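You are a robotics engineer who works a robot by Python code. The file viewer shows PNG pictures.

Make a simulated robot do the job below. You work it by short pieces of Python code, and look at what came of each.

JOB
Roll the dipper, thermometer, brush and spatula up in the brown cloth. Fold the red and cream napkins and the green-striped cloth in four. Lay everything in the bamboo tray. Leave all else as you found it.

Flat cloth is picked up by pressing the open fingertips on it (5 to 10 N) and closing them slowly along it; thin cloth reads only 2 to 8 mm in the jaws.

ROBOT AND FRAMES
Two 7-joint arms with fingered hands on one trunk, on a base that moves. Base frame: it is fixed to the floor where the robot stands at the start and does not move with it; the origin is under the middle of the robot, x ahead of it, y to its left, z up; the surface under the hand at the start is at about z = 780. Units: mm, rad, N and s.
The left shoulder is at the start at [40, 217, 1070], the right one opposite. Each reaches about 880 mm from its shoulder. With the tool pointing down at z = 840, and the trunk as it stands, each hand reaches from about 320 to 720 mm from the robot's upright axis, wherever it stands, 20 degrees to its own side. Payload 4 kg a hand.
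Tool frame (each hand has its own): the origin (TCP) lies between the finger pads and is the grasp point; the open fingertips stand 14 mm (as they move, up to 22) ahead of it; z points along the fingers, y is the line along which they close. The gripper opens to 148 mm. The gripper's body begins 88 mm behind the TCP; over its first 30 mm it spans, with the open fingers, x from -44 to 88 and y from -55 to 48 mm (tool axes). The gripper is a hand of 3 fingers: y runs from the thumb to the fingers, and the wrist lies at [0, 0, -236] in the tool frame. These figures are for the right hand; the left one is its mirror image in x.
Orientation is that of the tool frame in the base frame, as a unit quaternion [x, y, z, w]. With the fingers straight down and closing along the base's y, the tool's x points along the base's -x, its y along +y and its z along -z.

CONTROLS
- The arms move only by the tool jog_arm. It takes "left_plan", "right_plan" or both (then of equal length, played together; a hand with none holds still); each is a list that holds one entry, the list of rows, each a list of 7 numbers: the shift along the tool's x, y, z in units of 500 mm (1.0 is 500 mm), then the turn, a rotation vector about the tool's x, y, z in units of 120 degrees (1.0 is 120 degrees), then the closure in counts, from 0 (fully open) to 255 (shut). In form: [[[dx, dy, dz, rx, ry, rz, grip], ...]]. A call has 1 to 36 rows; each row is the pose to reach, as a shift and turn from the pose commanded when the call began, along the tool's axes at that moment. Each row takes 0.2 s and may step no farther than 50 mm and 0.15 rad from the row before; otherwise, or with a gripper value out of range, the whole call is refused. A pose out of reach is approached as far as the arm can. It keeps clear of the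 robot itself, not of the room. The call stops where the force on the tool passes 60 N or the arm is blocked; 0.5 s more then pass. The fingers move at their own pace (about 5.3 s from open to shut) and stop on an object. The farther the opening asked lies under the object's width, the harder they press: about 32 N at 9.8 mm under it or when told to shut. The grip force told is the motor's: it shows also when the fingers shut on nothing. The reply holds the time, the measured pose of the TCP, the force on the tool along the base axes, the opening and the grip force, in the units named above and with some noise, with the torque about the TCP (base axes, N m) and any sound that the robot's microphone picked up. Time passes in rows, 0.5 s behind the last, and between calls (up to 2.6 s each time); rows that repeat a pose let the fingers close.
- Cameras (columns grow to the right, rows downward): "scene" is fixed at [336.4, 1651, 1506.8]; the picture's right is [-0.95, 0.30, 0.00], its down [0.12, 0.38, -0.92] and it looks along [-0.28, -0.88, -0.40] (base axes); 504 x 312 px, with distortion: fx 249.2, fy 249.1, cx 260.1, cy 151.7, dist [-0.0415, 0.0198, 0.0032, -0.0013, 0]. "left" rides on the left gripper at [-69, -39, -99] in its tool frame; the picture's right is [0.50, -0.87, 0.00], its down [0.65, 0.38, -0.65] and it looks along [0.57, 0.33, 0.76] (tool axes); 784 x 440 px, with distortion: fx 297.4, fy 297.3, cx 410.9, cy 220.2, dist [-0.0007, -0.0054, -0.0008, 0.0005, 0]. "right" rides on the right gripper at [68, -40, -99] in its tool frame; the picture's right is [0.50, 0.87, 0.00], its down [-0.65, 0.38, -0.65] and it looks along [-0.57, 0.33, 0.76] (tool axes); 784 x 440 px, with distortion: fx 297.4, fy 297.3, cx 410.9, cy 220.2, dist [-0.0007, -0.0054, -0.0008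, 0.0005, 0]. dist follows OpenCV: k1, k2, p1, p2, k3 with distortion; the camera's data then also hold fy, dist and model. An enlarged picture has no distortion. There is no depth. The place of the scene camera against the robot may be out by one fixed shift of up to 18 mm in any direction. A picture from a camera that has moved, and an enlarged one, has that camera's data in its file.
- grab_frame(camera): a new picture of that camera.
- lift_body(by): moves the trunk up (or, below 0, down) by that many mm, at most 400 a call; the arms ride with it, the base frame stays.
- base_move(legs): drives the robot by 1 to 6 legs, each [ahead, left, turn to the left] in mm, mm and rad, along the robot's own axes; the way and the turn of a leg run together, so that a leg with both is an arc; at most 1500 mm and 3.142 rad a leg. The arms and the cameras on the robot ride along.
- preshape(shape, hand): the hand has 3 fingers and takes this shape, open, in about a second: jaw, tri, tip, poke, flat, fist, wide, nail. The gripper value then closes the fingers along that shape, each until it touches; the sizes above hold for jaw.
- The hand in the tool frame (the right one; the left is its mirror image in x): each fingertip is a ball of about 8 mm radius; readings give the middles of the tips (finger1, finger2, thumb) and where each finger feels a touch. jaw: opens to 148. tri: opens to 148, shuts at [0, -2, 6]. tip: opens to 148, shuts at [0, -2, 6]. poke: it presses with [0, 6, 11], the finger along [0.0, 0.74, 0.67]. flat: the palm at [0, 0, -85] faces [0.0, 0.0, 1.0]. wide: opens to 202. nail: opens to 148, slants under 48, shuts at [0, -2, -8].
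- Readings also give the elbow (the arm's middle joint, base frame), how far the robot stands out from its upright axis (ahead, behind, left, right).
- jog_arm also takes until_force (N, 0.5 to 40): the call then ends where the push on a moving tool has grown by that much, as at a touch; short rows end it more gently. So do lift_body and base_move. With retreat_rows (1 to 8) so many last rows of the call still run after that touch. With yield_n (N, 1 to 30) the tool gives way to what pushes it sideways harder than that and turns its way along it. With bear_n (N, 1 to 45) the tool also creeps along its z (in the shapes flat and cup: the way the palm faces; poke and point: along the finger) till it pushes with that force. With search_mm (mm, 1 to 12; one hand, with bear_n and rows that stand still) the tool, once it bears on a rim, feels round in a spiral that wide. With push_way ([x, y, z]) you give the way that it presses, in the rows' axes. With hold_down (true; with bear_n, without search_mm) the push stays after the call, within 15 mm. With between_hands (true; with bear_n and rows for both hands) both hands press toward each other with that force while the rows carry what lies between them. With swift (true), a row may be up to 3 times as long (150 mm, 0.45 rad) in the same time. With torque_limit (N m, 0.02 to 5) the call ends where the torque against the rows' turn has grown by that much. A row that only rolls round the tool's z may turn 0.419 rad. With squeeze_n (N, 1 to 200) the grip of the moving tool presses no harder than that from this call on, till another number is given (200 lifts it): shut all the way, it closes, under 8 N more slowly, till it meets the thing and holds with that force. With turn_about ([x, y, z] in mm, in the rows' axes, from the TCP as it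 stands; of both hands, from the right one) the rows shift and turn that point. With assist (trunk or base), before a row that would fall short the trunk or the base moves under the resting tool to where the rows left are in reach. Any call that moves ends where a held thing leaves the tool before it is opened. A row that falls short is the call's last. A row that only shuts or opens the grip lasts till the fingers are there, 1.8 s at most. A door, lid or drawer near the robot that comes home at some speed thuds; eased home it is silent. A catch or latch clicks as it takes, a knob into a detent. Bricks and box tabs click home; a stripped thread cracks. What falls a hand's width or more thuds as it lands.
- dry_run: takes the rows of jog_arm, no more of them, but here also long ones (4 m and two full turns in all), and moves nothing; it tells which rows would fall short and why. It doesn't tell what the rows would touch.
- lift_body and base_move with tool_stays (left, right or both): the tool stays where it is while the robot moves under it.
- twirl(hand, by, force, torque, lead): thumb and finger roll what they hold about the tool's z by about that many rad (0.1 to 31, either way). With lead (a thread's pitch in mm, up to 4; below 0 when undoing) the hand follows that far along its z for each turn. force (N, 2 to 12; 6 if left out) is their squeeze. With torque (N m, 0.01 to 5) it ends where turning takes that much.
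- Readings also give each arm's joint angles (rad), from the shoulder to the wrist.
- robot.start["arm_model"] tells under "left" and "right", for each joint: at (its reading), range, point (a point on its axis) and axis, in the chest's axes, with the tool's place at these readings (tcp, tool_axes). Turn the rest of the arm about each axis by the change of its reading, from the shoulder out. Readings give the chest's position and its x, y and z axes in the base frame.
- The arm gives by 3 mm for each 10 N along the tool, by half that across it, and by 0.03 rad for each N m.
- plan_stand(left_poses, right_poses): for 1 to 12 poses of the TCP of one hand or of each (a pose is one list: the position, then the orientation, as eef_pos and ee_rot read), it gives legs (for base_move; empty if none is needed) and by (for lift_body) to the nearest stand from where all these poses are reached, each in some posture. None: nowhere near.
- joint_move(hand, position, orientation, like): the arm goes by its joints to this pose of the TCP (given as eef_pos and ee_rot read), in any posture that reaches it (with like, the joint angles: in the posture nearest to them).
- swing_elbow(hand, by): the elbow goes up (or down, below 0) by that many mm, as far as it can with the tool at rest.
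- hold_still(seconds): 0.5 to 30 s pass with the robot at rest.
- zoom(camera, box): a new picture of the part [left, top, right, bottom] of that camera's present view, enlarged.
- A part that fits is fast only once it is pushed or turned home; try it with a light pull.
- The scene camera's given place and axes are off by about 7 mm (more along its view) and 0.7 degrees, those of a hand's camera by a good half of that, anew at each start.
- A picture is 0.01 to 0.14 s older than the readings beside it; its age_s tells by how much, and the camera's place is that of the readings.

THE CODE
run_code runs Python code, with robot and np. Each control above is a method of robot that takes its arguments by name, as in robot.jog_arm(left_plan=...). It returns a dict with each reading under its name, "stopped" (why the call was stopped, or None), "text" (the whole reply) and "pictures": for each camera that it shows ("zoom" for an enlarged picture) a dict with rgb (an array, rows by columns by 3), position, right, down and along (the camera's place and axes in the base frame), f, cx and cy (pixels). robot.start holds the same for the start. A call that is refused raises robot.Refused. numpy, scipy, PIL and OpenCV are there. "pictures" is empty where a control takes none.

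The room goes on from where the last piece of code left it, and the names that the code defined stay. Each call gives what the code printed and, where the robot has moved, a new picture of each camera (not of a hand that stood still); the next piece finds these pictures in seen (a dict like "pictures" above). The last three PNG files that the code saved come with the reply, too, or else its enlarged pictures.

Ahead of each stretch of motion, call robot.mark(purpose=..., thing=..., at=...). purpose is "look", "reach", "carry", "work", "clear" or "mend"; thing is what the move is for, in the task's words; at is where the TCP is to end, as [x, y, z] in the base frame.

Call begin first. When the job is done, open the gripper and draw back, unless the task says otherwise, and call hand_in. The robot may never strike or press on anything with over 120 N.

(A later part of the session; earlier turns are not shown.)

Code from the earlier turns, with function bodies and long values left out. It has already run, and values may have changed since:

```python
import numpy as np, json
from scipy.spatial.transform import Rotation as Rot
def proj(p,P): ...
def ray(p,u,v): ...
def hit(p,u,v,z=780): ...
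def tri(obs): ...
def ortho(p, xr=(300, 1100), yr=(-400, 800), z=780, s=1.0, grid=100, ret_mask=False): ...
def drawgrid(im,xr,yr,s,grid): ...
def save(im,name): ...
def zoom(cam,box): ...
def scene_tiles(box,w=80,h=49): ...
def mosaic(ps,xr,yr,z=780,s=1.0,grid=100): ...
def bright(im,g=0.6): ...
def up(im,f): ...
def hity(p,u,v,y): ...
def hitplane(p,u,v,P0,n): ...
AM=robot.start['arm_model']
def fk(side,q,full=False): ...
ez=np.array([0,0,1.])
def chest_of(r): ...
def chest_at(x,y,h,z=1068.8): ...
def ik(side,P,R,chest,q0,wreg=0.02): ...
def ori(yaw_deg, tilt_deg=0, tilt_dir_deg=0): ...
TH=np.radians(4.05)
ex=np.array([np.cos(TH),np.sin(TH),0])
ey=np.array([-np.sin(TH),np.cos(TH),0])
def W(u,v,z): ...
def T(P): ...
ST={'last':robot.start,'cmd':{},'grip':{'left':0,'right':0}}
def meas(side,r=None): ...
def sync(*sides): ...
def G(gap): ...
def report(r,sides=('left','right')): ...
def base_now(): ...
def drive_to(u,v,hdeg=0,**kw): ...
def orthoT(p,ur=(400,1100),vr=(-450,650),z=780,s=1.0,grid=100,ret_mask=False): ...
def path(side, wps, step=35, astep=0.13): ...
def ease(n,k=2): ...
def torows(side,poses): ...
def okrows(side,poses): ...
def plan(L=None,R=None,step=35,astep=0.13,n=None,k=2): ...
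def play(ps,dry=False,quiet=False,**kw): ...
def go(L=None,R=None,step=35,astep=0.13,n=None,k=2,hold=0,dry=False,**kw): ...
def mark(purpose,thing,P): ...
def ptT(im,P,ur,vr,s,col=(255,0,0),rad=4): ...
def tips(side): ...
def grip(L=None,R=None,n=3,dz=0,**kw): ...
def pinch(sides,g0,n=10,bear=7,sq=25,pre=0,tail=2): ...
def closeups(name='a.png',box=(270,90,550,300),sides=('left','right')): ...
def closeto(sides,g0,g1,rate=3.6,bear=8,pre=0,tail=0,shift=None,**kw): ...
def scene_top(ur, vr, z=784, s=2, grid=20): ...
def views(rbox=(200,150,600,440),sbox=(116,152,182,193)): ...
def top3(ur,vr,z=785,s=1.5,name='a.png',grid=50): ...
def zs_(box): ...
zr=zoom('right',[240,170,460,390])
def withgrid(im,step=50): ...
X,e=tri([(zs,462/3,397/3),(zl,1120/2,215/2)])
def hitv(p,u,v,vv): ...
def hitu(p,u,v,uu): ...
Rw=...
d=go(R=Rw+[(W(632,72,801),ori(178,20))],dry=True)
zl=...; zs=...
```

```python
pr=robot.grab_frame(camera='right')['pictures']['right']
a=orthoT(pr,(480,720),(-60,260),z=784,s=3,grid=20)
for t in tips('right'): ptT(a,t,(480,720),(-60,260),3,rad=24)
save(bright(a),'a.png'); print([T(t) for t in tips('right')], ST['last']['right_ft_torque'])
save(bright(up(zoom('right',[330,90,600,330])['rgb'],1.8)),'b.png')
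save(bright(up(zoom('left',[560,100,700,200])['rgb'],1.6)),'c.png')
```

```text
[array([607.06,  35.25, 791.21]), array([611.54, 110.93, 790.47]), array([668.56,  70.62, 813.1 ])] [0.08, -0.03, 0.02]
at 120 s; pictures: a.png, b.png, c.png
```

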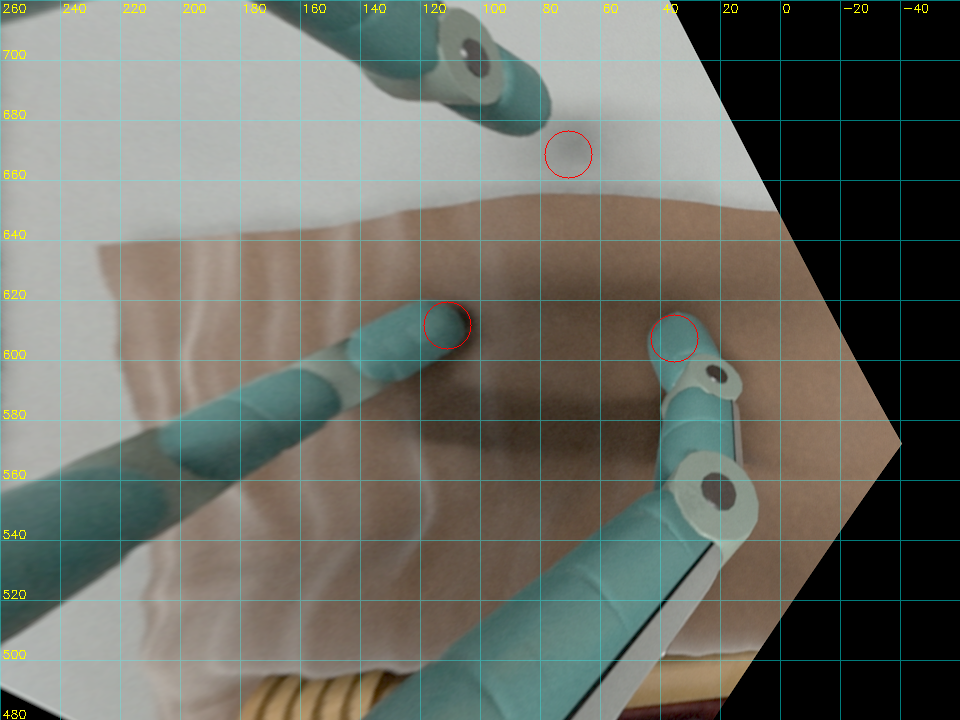

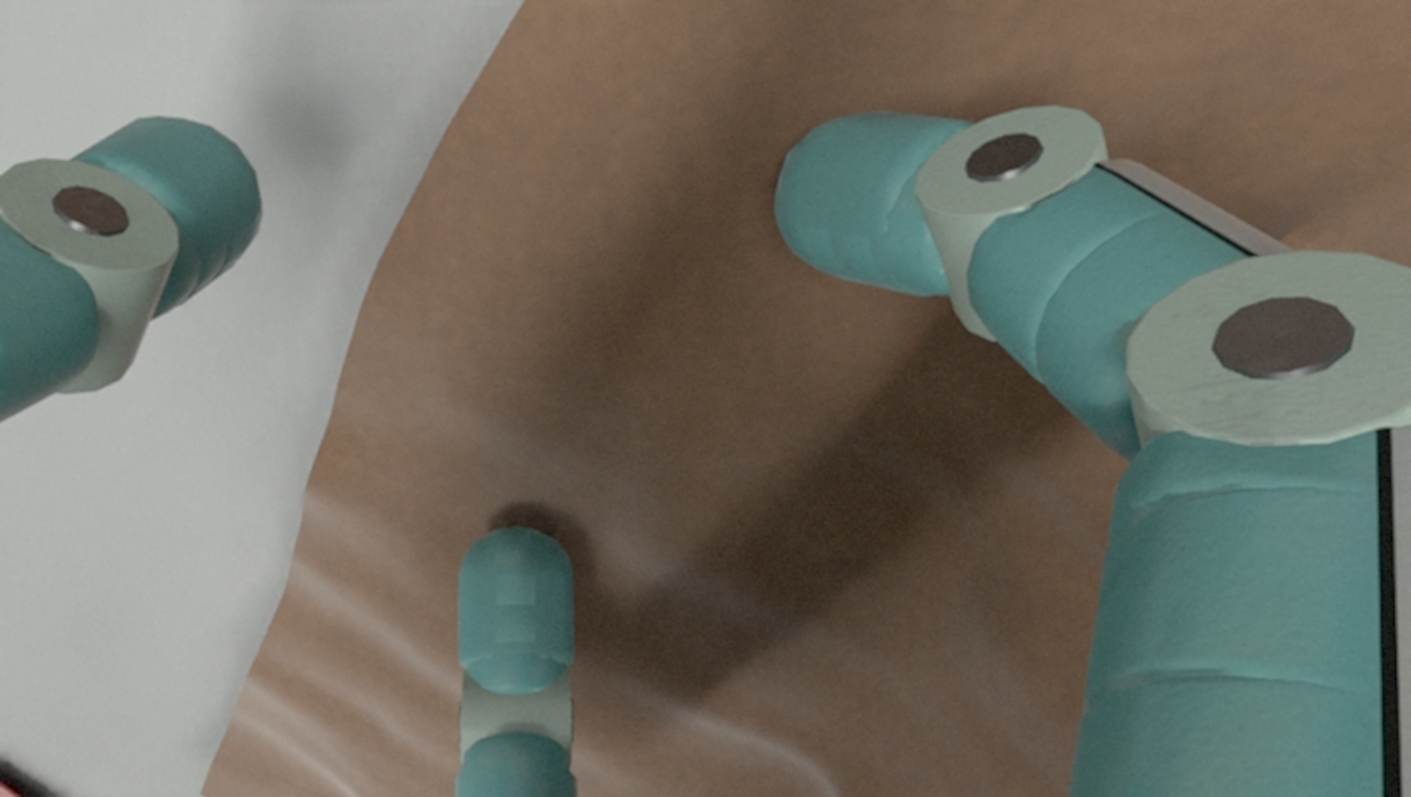

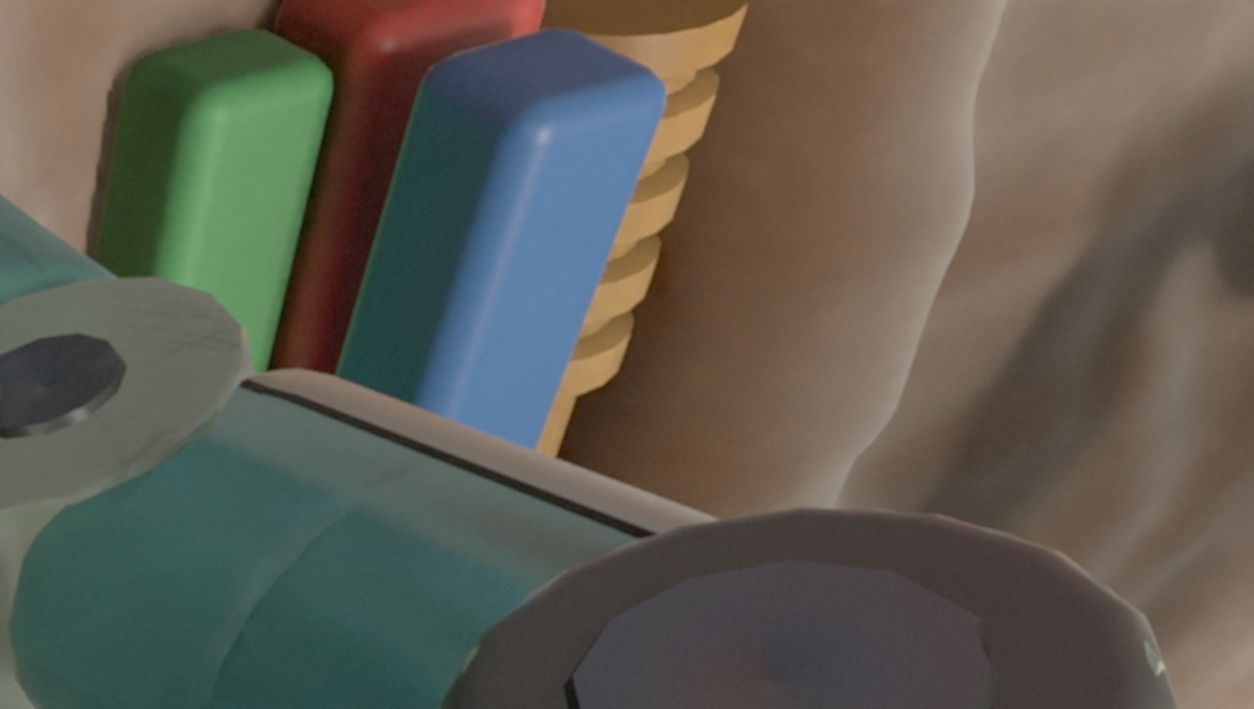

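```python
P,Rm=ST['cmd']['right']
ps=[(P,Rm,G(70))]*2+[(P+W(16*t,-12*t,0),Rm,G(70)) for t in ease(6,1)]
r=play({'right':ps},bear_n=9,push_way=[float(x) for x in Rm.T@(-ez)])
pr=robot.grab_frame(camera='right')['pictures']['right']
a=orthoT(pr,(480,720),(-60,260),z=784,s=3,grid=20)
for t in tips('right'): ptT(a,t,(480,720),(-60,260),3,rad=24)
save(bright(a),'a.png'); print([T(t) for t in tips('right')])
zs=zs_([145,155,195,190]); save(withgrid(bright(up(zs['rgb'],3))),'b.png')
```

```text
t 122.5 stopped: None
  right uvz [643.7  62.2 802.6] zdir [ 0.34 -0.01 -0.94] yaw 177.5 F [-2.7, 1.7, 8.5] gap 70.0 gf 0.1 q [ 1.57  0.06 -1.77  0.96 -2.16  1.43  0.6 ]
   right_touch: [[34.7, 25.5, 15.1], [-34.6, 25.7, 15.0], -] | right joints allow a turn about the tool's z of: [2.618, -3.665]
[array([624.22,  25.63, 790.83]), array([625.95, 100.13, 790.14]), array([685.19,  60.48, 812.21])]
at 122 s; pictures: scene, right, a.png, b.png
```

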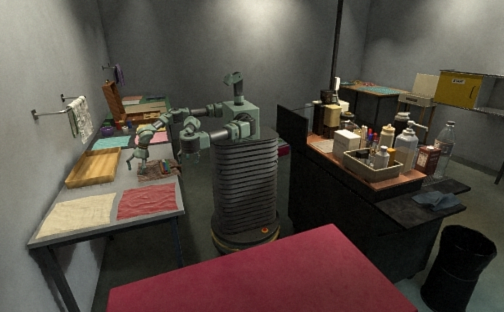

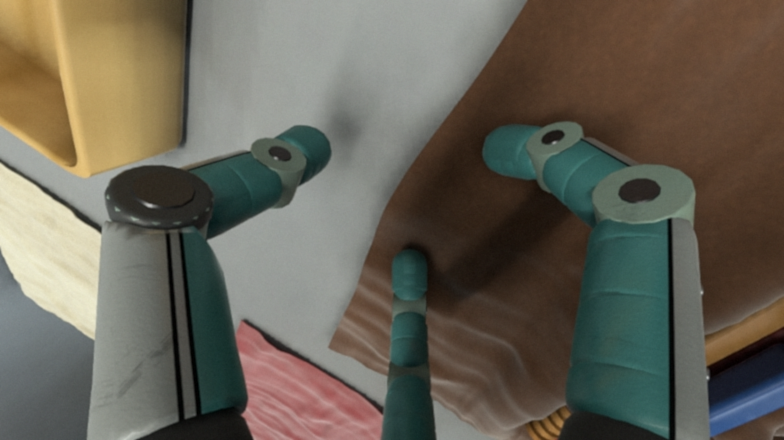

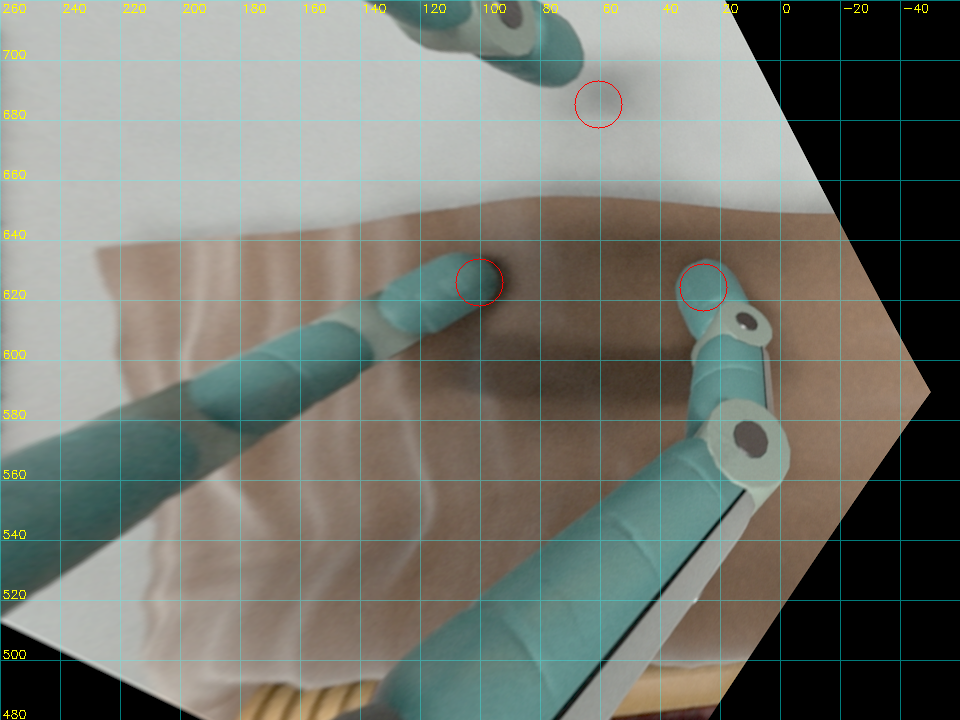

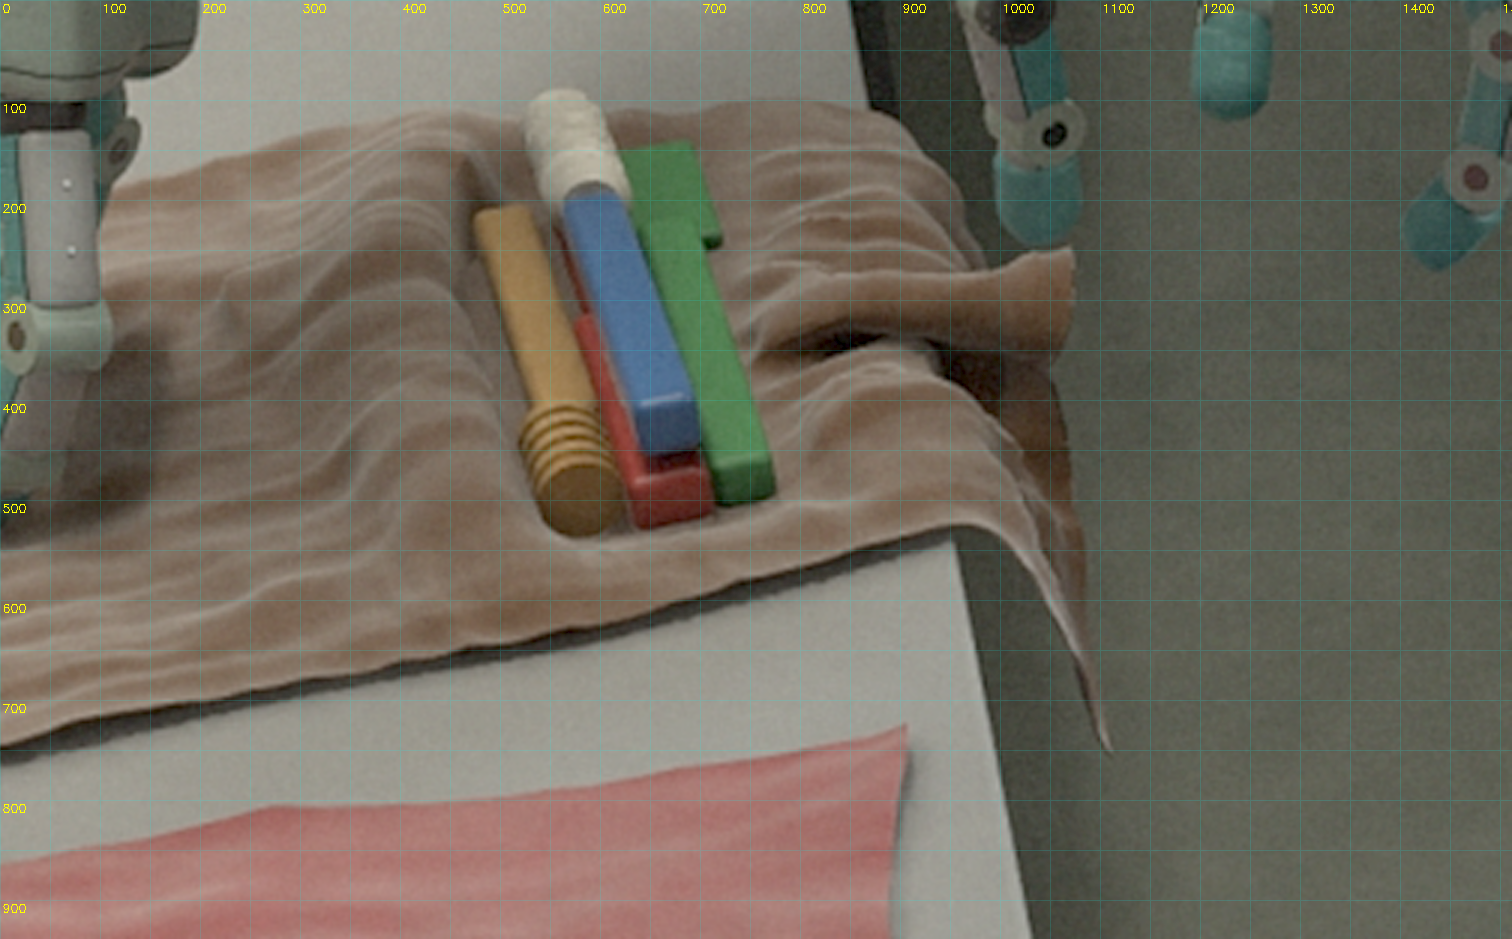

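```python
# finger joints (thumb plane) from the right camera's earlier pictures
camt=dict(position=np.array([68,-40,-99.]),right=np.array([0.50,0.866,0]),down=np.array([-0.654,0.378,-0.655]),along=np.array([-0.567,0.327,0.756]),f=297.4,cx=410.9,cy=220.2)
for r_,a,b in [(82,(171,107),(143,185)),(43,(279,154),(159,187)),(36,(298,160),(181,191)),(18,(343,178),(238,200))]:
    print(r_,hitplane(camt,*a,[9,0,0],np.array([1.,0,0])),hitplane(camt,*b,[11,0,0],np.array([1.,0,0])))
def scoop(Fu,Fv,Fz,al,roll,gap):
    Rm=Rot.from_rotvec(ex*np.radians(-roll)).as_matrix()@ori(180,al)
    rr=gap/2+8
    P=W(Fu,Fv,Fz)-Rm@np.array([0,rr/2,6])
    return (P,Rm,G(gap))
def show(w):
    P,Rm,g=w; rr=(1-g/255)*74+8
    print('TCP',T(P).round(0),'tips',[T(P+Rm@np.array(t)).round(0) for t in([-.866*rr,rr/2,6],[.866*rr,rr/2,6],[0,-rr,6])],'wrist',T(P-236*Rm[:,2]).round(0))
Ls=[scoop(335,110,790,35,8,120),scoop(345,70,725,55,15,148),scoop(388,66,721,56,15,148),scoop(406,68,735,55,12,148),scoop(408,70,770,48,4,148),scoop(425,70,815,40,0,148),scoop(480,70,830,32,0,148),scoop(535,70,812,25,0,148)]
for w in Ls: show(w)
d=go(L=Ls,step=25,dry=True)
```

```text
82 [  9.   -82.16 -16.78] [ 11.   -70.19 -48.46]
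43 [  9.   -52.95 -16.28] [ 11.   -67.88 -47.49]
36 [  9.   -47.4  -15.04] [ 11.   -64.33 -46.42]
18 [  9.   -32.41 -13.87] [ 11.   -54.17 -42.9 ]
TCP [359. 113. 814.] tips [array([335., 168., 782.]), array([335.,  52., 798.]), array([419., 118., 848.])] wrist [ 224.  140. 1006.]
TCP [364.  80. 761.] tips [array([345., 139., 707.]), array([345.,   1., 743.]), array([416.,  96., 822.])] wrist [170. 115. 892.]
TCP [406.  76. 757.] tips [array([388., 135., 703.]), array([388.,  -3., 739.]), array([457.,  92., 819.])] wrist [210. 110. 885.]
TCP [425.  76. 771.] tips [array([406., 137., 720.]), array([406.,  -1., 750.]), array([477.,  89., 834.])] wrist [231. 104. 904.]
TCP [431.  72. 804.] tips [array([408., 141., 765.]), array([408.,  -1., 775.]), array([490.,  76., 861.])] wrist [256.  83. 962.]
TCP [453.  70. 846.] tips [array([425., 141., 815.]), array([425.,  -1., 815.]), array([519.,  70., 894.])] wrist [ 301.   70. 1027.]
TCP [512.  70. 857.] tips [array([480., 141., 830.]), array([480.,  -1., 830.]), array([584.,  70., 895.])] wrist [ 387.   70. 1057.]
TCP [570.  70. 835.] tips [array([535., 141., 812.]), array([535.,  -1., 812.]), array([646.,  70., 864.])] wrist [ 470.   70. 1049.]
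DRY 24 left hand would fall short: row 8, 9, 10, 11, 12, 13, 14, 15, 23, 24 (row 8: joint 4, 5 at its end (1 is at the shoulder); short by 10.0 mm and 0.07 rad; the last pose is in reach with the trunk moved by 100.0 mm; with assist the robot looks for a place from which the rows are in reach)
left fingertips at the last pose, as now bent (base frame): [[539.0, 152.0, 819.0], [545.0, 66.0, 819.0], [610.0, 114.0, 851.0]]
at 122 s; pictures: scene
```

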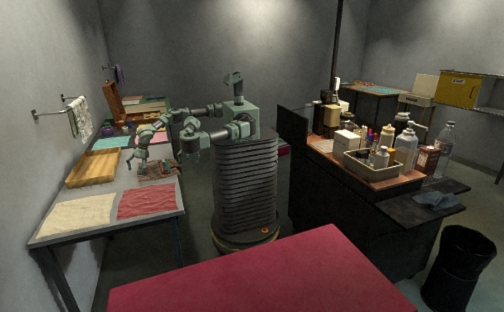

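```python
def chestT(u,v,hdeg=0,dz=0):
    P=W(u,v,0); return chest_at(P[0],P[1],TH+np.radians(hdeg),1068.8+dz)
def check(side,wps,ch,q0=None,verbose=False):
    q=np.array(q0 if q0 is not None else ST['last'][side+'_joint angles']); rg=np.array(AM[side]['range']); worst=0; mm=9; out=[]
    for w in wps:
        q,e,er=ik(side,w[0],w[1],ch,q); worst=max(worst,e+100*er); m=np.minimum(q-rg[:,0],rg[:,1]-q); mm=min(mm,m.min())
        if verbose: 
            P,R_,pts,_=fk(side,q,True); print('  ',q.round(2),round(e,1),round(er,2),'elbow',T(ch[0]+ch[1]@pts[3]).round(0))
    return round(worst,1),round(mm,2)
for u in (-42,-90,-130):
    for v in (80,0):
        for dz in (0,-100):
            print(u,v,dz,check('left',Ls,chestT(u,v,0,dz)))
print(check('left',Ls,chestT(-110,60,0,0),verbose=True))
# counter behind
zb=zs_([230,90,420,300]); save(withgrid(bright(up(zb['rgb'],2.5),0.45)),'a.png')
```

```text
-42 80 0 (np.float64(45.1), np.float64(0.03))
-42 80 -100 (np.float64(19.5), np.float64(0.03))
-42 0 0 (np.float64(70.8), np.float64(0.03))
-42 0 -100 (np.float64(60.0), np.float64(0.03))
-90 80 0 (np.float64(41.5), np.float64(0.03))
-90 80 -100 (np.float64(18.9), np.float64(0.03))
-90 0 0 (np.float64(67.9), np.float64(0.03))
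-90 0 -100 (np.float64(42.6), np.float64(0.03))
-130 80 0 (np.float64(40.4), np.float64(0.03))
-130 80 -100 (np.float64(18.1), np.float64(0.03))
-130 0 0 (np.float64(61.4), np.float64(0.03))
-130 0 -100 (np.float64(38.3), np.float64(0.03))
   [ 1.71  0.41 -1.99  2.29 -2.83  1.61  1.63] 0.0 0.0 elbow [ 274.  396. 1106.]
   [ 1.98 -0.3  -2.54  2.15 -2.83  1.45  2.61] 27.6 0.2 elbow [ 255.  153. 1185.]
   [ 1.93 -0.21 -2.54  2.01 -2.83  1.35  2.49] 24.8 0.2 elbow [ 270.  185. 1173.]
   [ 1.95 -0.16 -2.54  1.99 -2.83  1.3   2.42] 18.4 0.16 elbow [ 271.  200. 1180.]
   [ 2.02 -0.11 -2.54  2.04 -2.83  1.22  2.33] 0.0 0.0 elbow [ 266.  221. 1205.]
   [ 2.12 -0.05 -2.45  1.91 -2.37  0.98  1.98] 0.0 0.0 elbow [ 251.  240. 1243.]
   [ 2.03  0.03 -2.36  1.57 -1.94  0.92  1.39] 0.0 0.0 elbow [ 266.  266. 1216.]
   [ 1.84  0.   -2.25  1.12 -1.68  1.04  0.84] 0.0 0.0 elbow [ 286.  254. 1152.]
(np.float64(47.9), np.float64(0.03))
at 122 s; pictures: a.png
```

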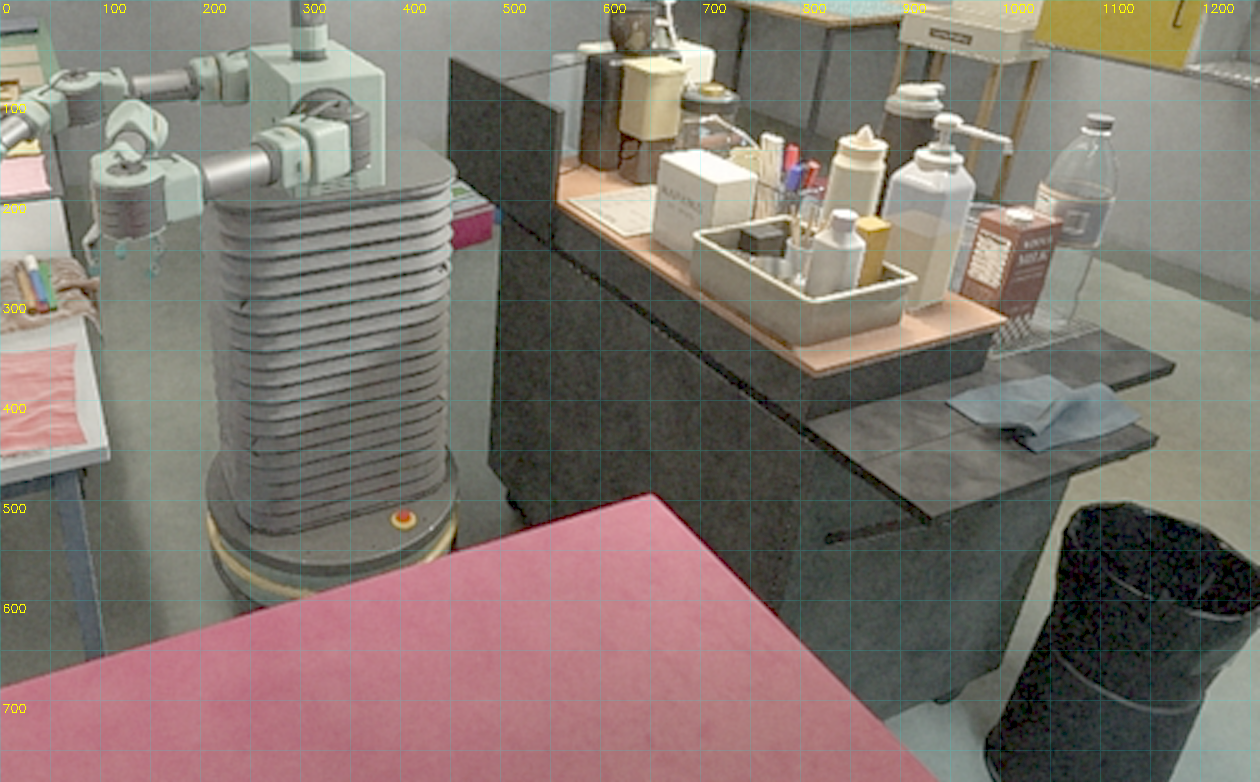

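```python
def scoop(Fu,Fv,Fz,al,roll,gap,az=0):
    Rm=Rot.from_rotvec(ez*np.radians(az)).as_matrix()@Rot.from_rotvec(ex*np.radians(-roll)).as_matrix()@ori(180,al)
    rr=gap/2+8
    P=W(Fu,Fv,Fz)-Rm@np.array([0,rr/2,6])
    return (P,Rm,G(gap))
def mk(az,al=44):
    return [scoop(335,75,790,30,0,84,az),scoop(350,55,745,al,0,84,az),scoop(388,55,745,al,0,84,az),scoop(404,57,754,al,0,100,az),scoop(406,62,778,al-3,0,130,az*.7),scoop(422,66,812,36,0,148,az*.3),scoop(480,68,830,30,0,148),scoop(535,68,812,25,0,148)]
for side,azs in(('left',(0,-10)),('right',(0,10))):
  for az in azs:
    for dz in (0,-100,-180):
        print(side,az,dz,check(side,mk(az),chestT(-42,80,0,dz)),check(side,mk(az),chestT(-80,80,0,dz)))
for w in mk(-6): show(w)
print(check('left',mk(-6),chestT(-42,80,0,-100),verbose=True))
d=go(L=mk(-6),step=25,dry=True)
```

```text
left 0 0 (np.float64(0.0), np.float64(0.03)) (np.float64(0.0), np.float64(0.03))
left 0 -100 (np.float64(0.0), np.float64(0.03)) (np.float64(0.0), np.float64(0.03))
left 0 -180 (np.float64(0.0), np.float64(0.15)) (np.float64(0.0), np.float64(0.13))
left -10 0 (np.float64(8.8), np.float64(0.03)) (np.float64(6.3), np.float64(0.03))
left -10 -100 (np.float64(0.0), np.float64(0.03)) (np.float64(0.0), np.float64(0.03))
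left -10 -180 (np.float64(0.0), np.float64(0.11)) (np.float64(0.0), np.float64(0.1))
right 0 0 (np.float64(5.8), np.float64(0.03)) (np.float64(4.6), np.float64(0.03))
right 0 -100 (np.float64(0.0), np.float64(0.03)) (np.float64(0.0), np.float64(0.03))
right 0 -180 (np.float64(0.0), np.float64(0.05)) (np.float64(0.0), np.float64(0.15))
right 10 0 (np.float64(23.0), np.float64(0.03)) (np.float64(20.1), np.float64(0.03))
right 10 -100 (np.float64(10.3), np.float64(0.03)) (np.float64(0.0), np.float64(0.03))
right 10 -180 (np.float64(7.8), np.float64(0.03)) (np.float64(0.0), np.float64(0.1))
TCP [354.  73. 808.] tips [array([340., 118., 790.]), array([330.,  32., 790.]), array([400.,  68., 828.])] wrist [ 236.   85. 1012.]
TCP [364.  54. 767.] tips [array([355.,  98., 745.]), array([345.,  12., 745.]), array([404.,  49., 797.])] wrist [201.  71. 936.]
TCP [402.  54. 767.] tips [array([393.,  98., 745.]), array([383.,  12., 745.]), array([442.,  49., 797.])] wrist [239.  71. 936.]
TCP [421.  55. 778.] tips [array([409., 107., 754.]), array([399.,   7., 754.]), array([466.,  50., 814.])] wrist [258.  72. 948.]
TCP [430.  60. 806.] tips [array([411., 125., 778.]), array([401.,  -1., 778.]), array([488.,  56., 850.])] wrist [275.  72. 985.]
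TCP [452.  65. 841.] tips [array([424., 137., 812.]), array([420.,  -5., 812.]), array([521.,  63., 884.])] wrist [ 313.   69. 1032.]
TCP [513.  68. 856.] tips [array([480., 139., 830.]), array([480.,  -3., 830.]), array([587.,  68., 892.])] wrist [ 395.   68. 1060.]
TCP [570.  68. 835.] tips [array([535., 139., 812.]), array([535.,  -3., 812.]), array([646.,  68., 864.])] wrist [ 470.   68. 1049.]
   [ 1.79  0.19 -1.62  2.32 -2.56  2.02  1.35] 0.0 0.0 elbow [ 353.  336. 1050.]
   [ 1.9  -0.02 -1.99  2.38 -2.83  1.92  1.78] 0.0 0.0 elbow [ 346.  262. 1078.]
   [ 1.88  0.05 -2.    2.28 -2.81  1.82  1.69] 0.0 0.0 elbow [ 350.  288. 1073.]
   [ 1.9   0.09 -1.98  2.24 -2.77  1.76  1.63] 0.0 0.0 elbow [ 348.  303. 1078.]
   [ 1.94  0.14 -1.89  2.19 -2.62  1.73  1.54] 0.0 0.0 elbow [ 342.  320. 1093.]
   [ 1.97  0.19 -1.8   2.05 -2.42  1.7   1.36] 0.0 0.0 elbow [ 336.  338. 1106.]
   [ 1.94  0.2  -1.77  1.74 -2.25  1.64  1.08] 0.0 0.0 elbow [ 339.  339. 1097.]
   [ 1.86  0.14 -1.77  1.42 -2.15  1.59  0.83] 0.0 0.0 elbow [ 350.  319. 1069.]
(np.float64(0.0), np.float64(0.03))
DRY 26 left hand would fall short: row 25, 26 (row 25: the arm would meet the other arm; short by 6.0 mm and 0.017 rad; the last pose is in reach with the trunk moved by 100.0 mm; with assist the robot looks for a place from which the rows are in reach)
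left fingertips at the last pose, as now bent (base frame): [[539.0, 150.0, 819.0], [545.0, 64.0, 819.0], [610.0, 112.0, 851.0]]
at 122 s; pictures: scene
```

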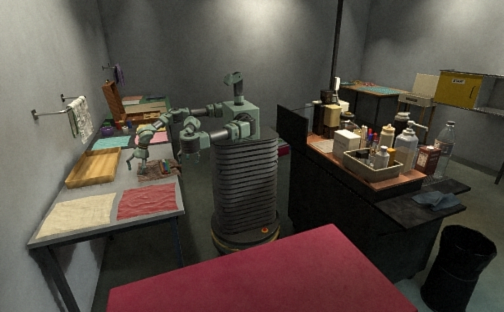

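```python
w1=scoop(364,55,745,44,0,88,-4)
mark('mend','brown cloth',w1[0])
Lw=[scoop(338,80,795,30,0,86,-4),scoop(350,58,755,42,0,88,-4),w1]
Rw=[(W(632,50,845),ori(176,18)),(W(540,-130,870),ori(160,8)),(W(500,-185,850),ori(150),G(70))]
d=go(L=Lw,R=Rw,step=25,dry=True)
if 'every row' in d['text']:
    r=go(L=Lw,R=Rw,step=28)
    zs=zs_([150,155,200,195]); save(withgrid(bright(up(zs['rgb'],2.6))),'a.png')
    save(bright(up(zoom('left',[200,0,700,380])['rgb'],1.6)),'b.png')
```

```text
DRY 15 every row is in reach
left fingertips at the last pose, as now bent (base frame): [[359.0, 124.0, 746.0], [359.0, 38.0, 746.0], [413.0, 81.0, 798.0]]
right fingertips at the last pose, as now bent (base frame): [[478.0, -175.0, 840.0], [509.0, -108.0, 840.0], [551.0, -170.0, 839.0]]
  off right [ 0.7 -2.4 -4.8]
t 126.7 stopped: None
  left uvz [377.9  53.8 767.6] zdir [ 0.69 -0.05 -0.72] yaw 176.1 F [1.4, 0.8, -0.7] gap 87.4 gf 0.0 q [ 1.94 -0.31 -2.44  2.25 -2.86  1.56  2.35]
  right uvz [ 500.7 -187.4  845.2] zdir [ 0.01  0.   -1.  ] yaw 150.0 F [-0.3, -0.7, -0.7] gap 70.0 gf 0.1 q [ 1.73  0.75 -1.79  1.58 -2.    1.74  0.79]
   left joints allow a turn about the tool's z of: [0.349, -0.698] | right joints allow a turn about the tool's z of: [2.618, -3.84]
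at 127 s; pictures: scene, right, left, a.png, b.png
```

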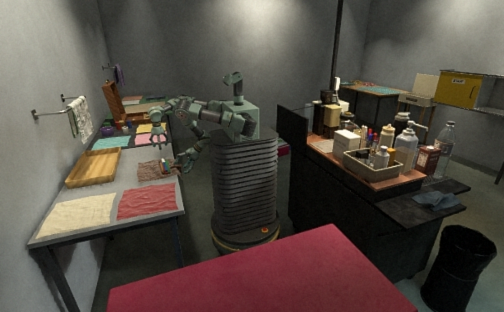

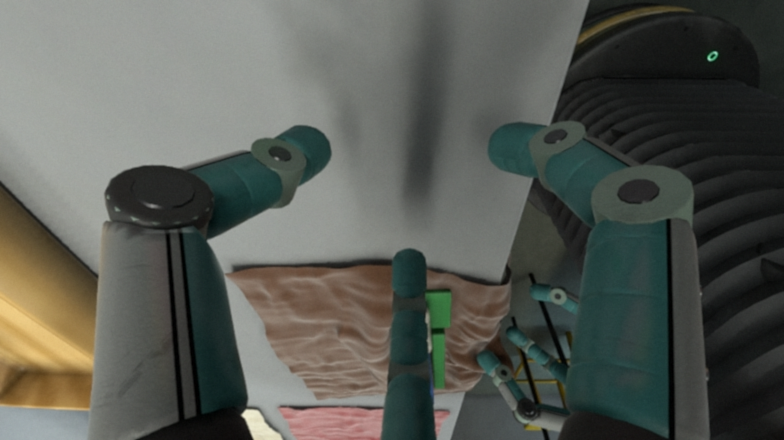

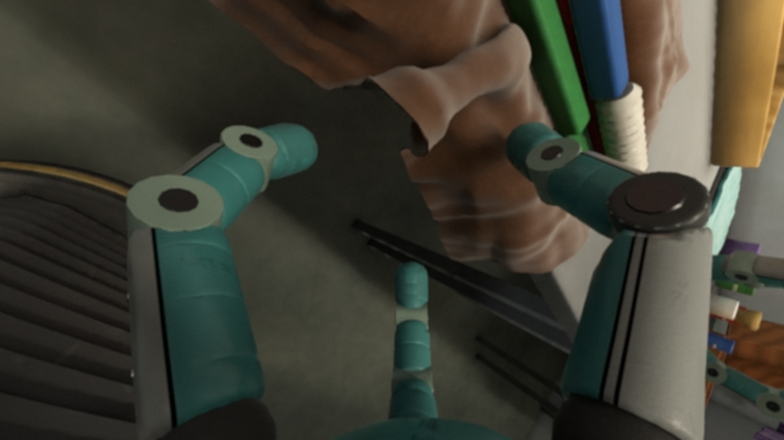

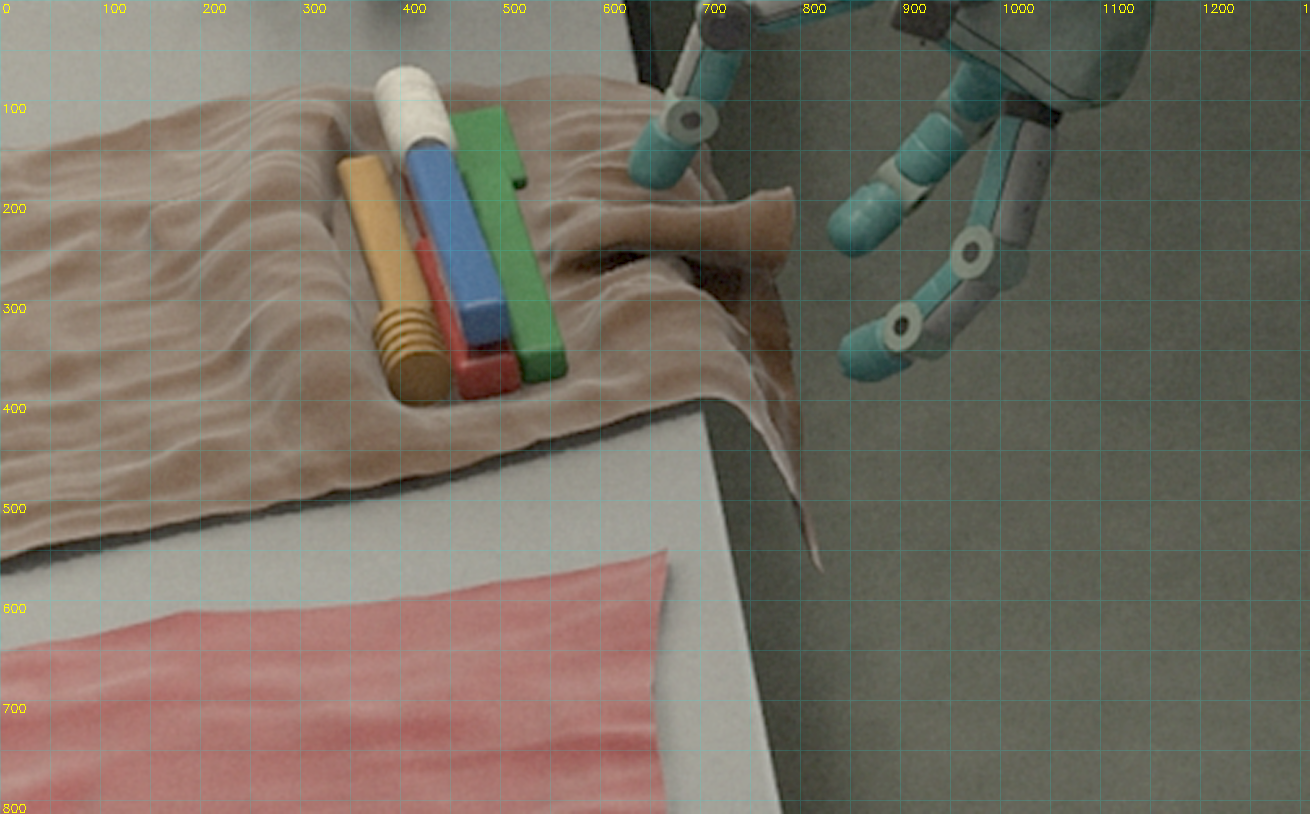

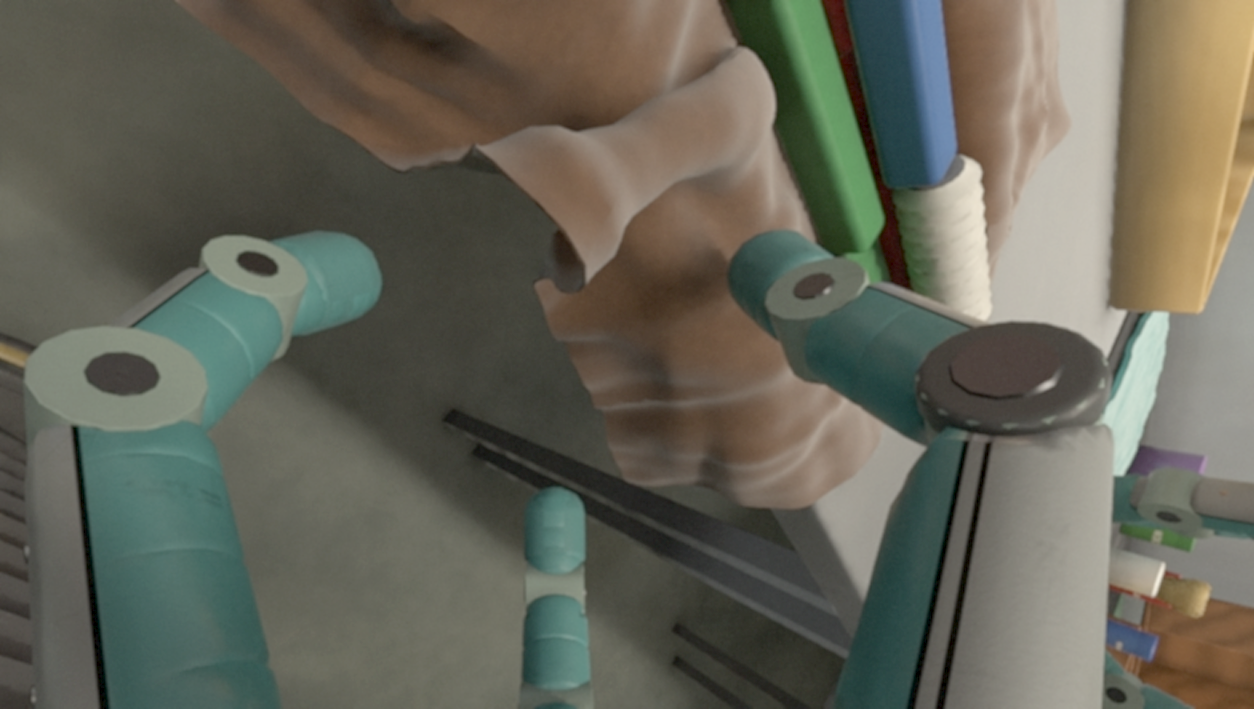

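```python
zl3=zoom('left',[200,0,700,380])
X,e=tri([(zr,820/2,152/2),(zl3,622/1.6,478/1.6)]);print('right corner',T(X),e)
def curve_match(pa,A,pb,B):
    # for each point of polyline A find the best crossing with polyline B
    B=np.array(B,float); Bs=np.concatenate([np.linspace(B[i],B[i+1],30) for i in range(len(B)-1)]); out=[]
    for a in A:
        best=min((tri([(pa,*a),(pb,*b)]) for b in Bs),key=lambda t:t[1][0]); out.append((T(best[0]).round(0),round(best[1][0],1)))
    return out
A=np.array([(537,285),(560,340),(600,410),(622,478)])/1.6
for o in curve_match(zl3,A,zr,np.array([(820,152),(850,250),(855,350),(890,450),(935,600),(945,670)])/2): print(o)
zl_old=dict(zl)
A=np.array([(470,150),(400,168),(310,115),(240,45),(180,0)])/1.6
for o in curve_match(zl3,A,zl_old,np.array([(506,118),(520,200),(535,300),(555,385),(590,430)])/2): print(o)
print([T(t).round(0) for t in tips('left')])
```

```text
right corner [394.81 -35.6  719.19] [np.float64(1.994590278859705), np.float64(1.9945902788596799)]
(array([398.,  66., 752.]), np.float64(0.0))
(array([404.,  36., 729.]), np.float64(0.0))
(array([400.,   5., 729.]), np.float64(0.1))
(array([395., -36., 719.]), np.float64(2.0))
(array([392., 105., 776.]), np.float64(0.1))
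(array([390., 106., 750.]), np.float64(0.1))
(array([392., 123., 725.]), np.float64(0.1))
(array([389., 139., 729.]), np.float64(0.1))
(array([391., 152., 716.]), np.float64(0.0))
[array([367.,  99., 745.]), array([360.,  10., 745.]), array([419.,  51., 799.])]
at 127 s; pictures: 211_zoom.png
```

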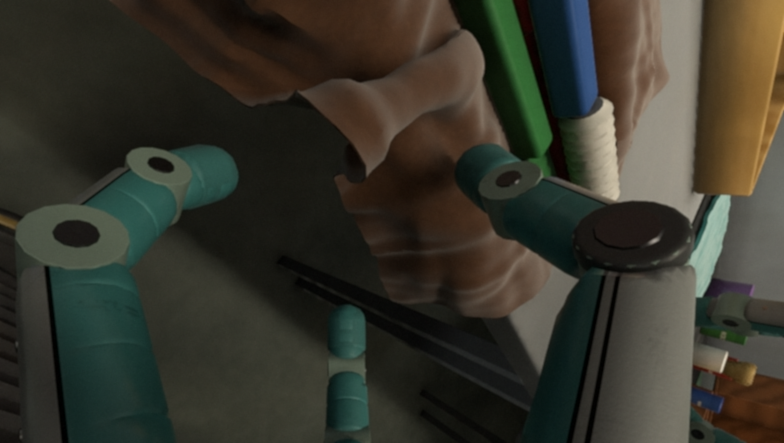

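```python
def mk2(al=60,gap=140,Fz=708,az=0):
    return [scoop(362,64,Fz+8,al-4,0,gap-20,az),scoop(372,66,Fz,al,0,gap,az),scoop(398,66,Fz,al,0,gap,az),scoop(410,66,Fz+14,al-1,0,148,az),scoop(407,66,765,al-10,0,148,az),scoop(415,67,805,40,0,148),scoop(450,68,828,34,0,148),scoop(490,68,830,30,0,148),scoop(535,68,812,25,0,148)]
for al in (58,62):
  for az in (0,6):
    for dz in (-120,-180,-230):
        print(al,az,dz,check('left',mk2(al,az=az),chestT(-42,80,0,dz)))
for w in mk2(): show(w)
print(check('left',mk2(),chestT(-42,80,0,-200),verbose=True))
print(ST['last']['trunk travel left (down, up)'],ST['last']['left_elbow'],ST['last']['right_elbow'])
```

```text
58 0 -120 (np.float64(0.0), np.float64(0.03))
58 0 -180 (np.float64(0.0), np.float64(0.11))
58 0 -230 (np.float64(0.0), np.float64(0.11))
58 6 -120 (np.float64(0.0), np.float64(0.03))
58 6 -180 (np.float64(0.0), np.float64(0.12))
58 6 -230 (np.float64(0.0), np.float64(0.17))
62 0 -120 (np.float64(10.3), np.float64(0.03))
62 0 -180 (np.float64(0.0), np.float64(0.08))
62 0 -230 (np.float64(0.0), np.float64(0.08))
62 6 -120 (np.float64(3.3), np.float64(0.03))
62 6 -180 (np.float64(0.0), np.float64(0.05))
62 6 -230 (np.float64(0.0), np.float64(0.14))
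TCP [376.  64. 748.] tips [array([362., 123., 716.]), array([362.,   5., 716.]), array([419.,  64., 801.])] wrist [180.  64. 880.]
TCP [386.  66. 745.] tips [array([372., 134., 708.]), array([372.,  -2., 708.]), array([430.,  66., 809.])] wrist [182.  66. 863.]
TCP [412.  66. 745.] tips [array([398., 134., 708.]), array([398.,  -2., 708.]), array([456.,  66., 809.])] wrist [208.  66. 863.]
TCP [426.  66. 760.] tips [array([410., 137., 722.]), array([410.,  -5., 722.]), array([473.,  66., 827.])] wrist [224.  66. 882.]
TCP [429.  66. 800.] tips [array([407., 137., 765.]), array([407.,  -5., 765.]), array([486.,  66., 859.])] wrist [248.  66. 952.]
TCP [443.  67. 836.] tips [array([415., 138., 805.]), array([415.,  -4., 805.]), array([509.,  67., 884.])] wrist [ 291.   67. 1017.]
TCP [481.  68. 856.] tips [array([450., 139., 828.]), array([450.,  -3., 828.]), array([552.,  68., 897.])] wrist [ 349.   68. 1052.]
TCP [523.  68. 856.] tips [array([490., 139., 830.]), array([490.,  -3., 830.]), array([597.,  68., 892.])] wrist [ 405.   68. 1060.]
TCP [570.  68. 835.] tips [array([535., 139., 812.]), array([535.,  -3., 812.]), array([646.,  68., 864.])] wrist [ 470.   68. 1049.]
   [ 2.37 -0.2  -2.12  2.42 -2.58  1.65  2.22] 0.0 0.0 elbow [ 255.  199. 1112.]
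   [ 2.36 -0.25 -2.19  2.42 -2.67  1.7   2.27] 0.0 0.0 elbow [ 254.  183. 1106.]
   [ 2.34 -0.21 -2.23  2.36 -2.69  1.64  2.23] 0.0 0.0 elbow [ 263.  197. 1103.]
   [ 2.36 -0.15 -2.22  2.32 -2.64  1.57  2.16] 0.0 0.0 elbow [ 262.  219. 1112.]
   [ 2.41  0.02 -2.08  2.22 -2.32  1.41  1.87] 0.0 0.0 elbow [ 253.  279. 1133.]
   [ 2.4   0.14 -1.99  2.02 -2.01  1.36  1.48] 0.0 0.0 elbow [ 253.  318. 1133.]
   [ 2.35  0.16 -1.97  1.78 -1.84  1.38  1.17] 0.0 0.0 elbow [ 264.  325. 1120.]
   [ 2.28  0.13 -1.99  1.56 -1.76  1.41  0.95] 0.0 0.0 elbow [ 282.  315. 1101.]
   [ 2.17  0.07 -2.01  1.28 -1.69  1.45  0.71] 0.0 0.0 elbow [ 307.  294. 1067.]
(np.float64(0.0), np.float64(0.09))
[-243.0, 262.0] [312.0, 187.0, 1174.0] [307.0, -344.0, 1112.0]
at 127 s; pictures: none, as the robot has not moved
```

```python
mark('mend','brown cloth',W(429,66,800))
r=robot.lift_body(by=-170,tool_stays='both'); ST['last']=r; sync(); report(r); print(r['chest position'],r['left_elbow'],r['right_elbow'])
Ls=mk2()
d=go(L=Ls,step=20,dry=True)
if 'every row' in d['text'] and not r['stopped']:
    r=go(L=Ls[:5],step=14,k=1)
    zs=zs_([150,155,200,195]); save(withgrid(bright(up(zs['rgb'],2.6))),'a.png')
    save(bright(up(zoom('right',[330,200,620,440])['rgb'],1.6)),'b.png')
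```

```text
t 130.1 stopped: None
  left uvz [377.8  53.4 767.6] zdir [ 0.7  -0.05 -0.72] yaw 176.1 F [1.5, 0.6, -1.2] gap 87.4 gf 0.0 q [ 2.35 -0.07 -2.1   2.35 -2.39  1.39  2.07]
  right uvz [ 500.9 -187.   845.7] zdir [ 0.01  0.   -1.  ] yaw 150.1 F [-0.4, -0.6, -0.1] gap 70.0 gf 0.1 q [ 2.07  0.68 -1.84  1.41 -1.91  2.07  0.53]
[-44.5, 74.9, 904.0] [248.0, 261.0, 1148.0] [291.0, -323.0, 1042.0]
DRY 24 every row is in reach
left fingertips at the last pose, as now bent (base frame): [[539.0, 152.0, 818.0], [545.0, 62.0, 818.0], [613.0, 112.0, 851.0]]
t 134.6 stopped: None
  left uvz [429.1  67.  800.3] zdir [ 0.77 -0.01 -0.64] yaw 180.2 F [1.3, 0.8, -1.6] gap 148.1 gf 0.1 q [ 2.37 -0.01 -2.13  2.26 -2.42  1.41  1.97]
   left joints allow a turn about the tool's z of: [1.745, -1.571]
at 135 s; pictures: scene, left, a.png, b.png
```

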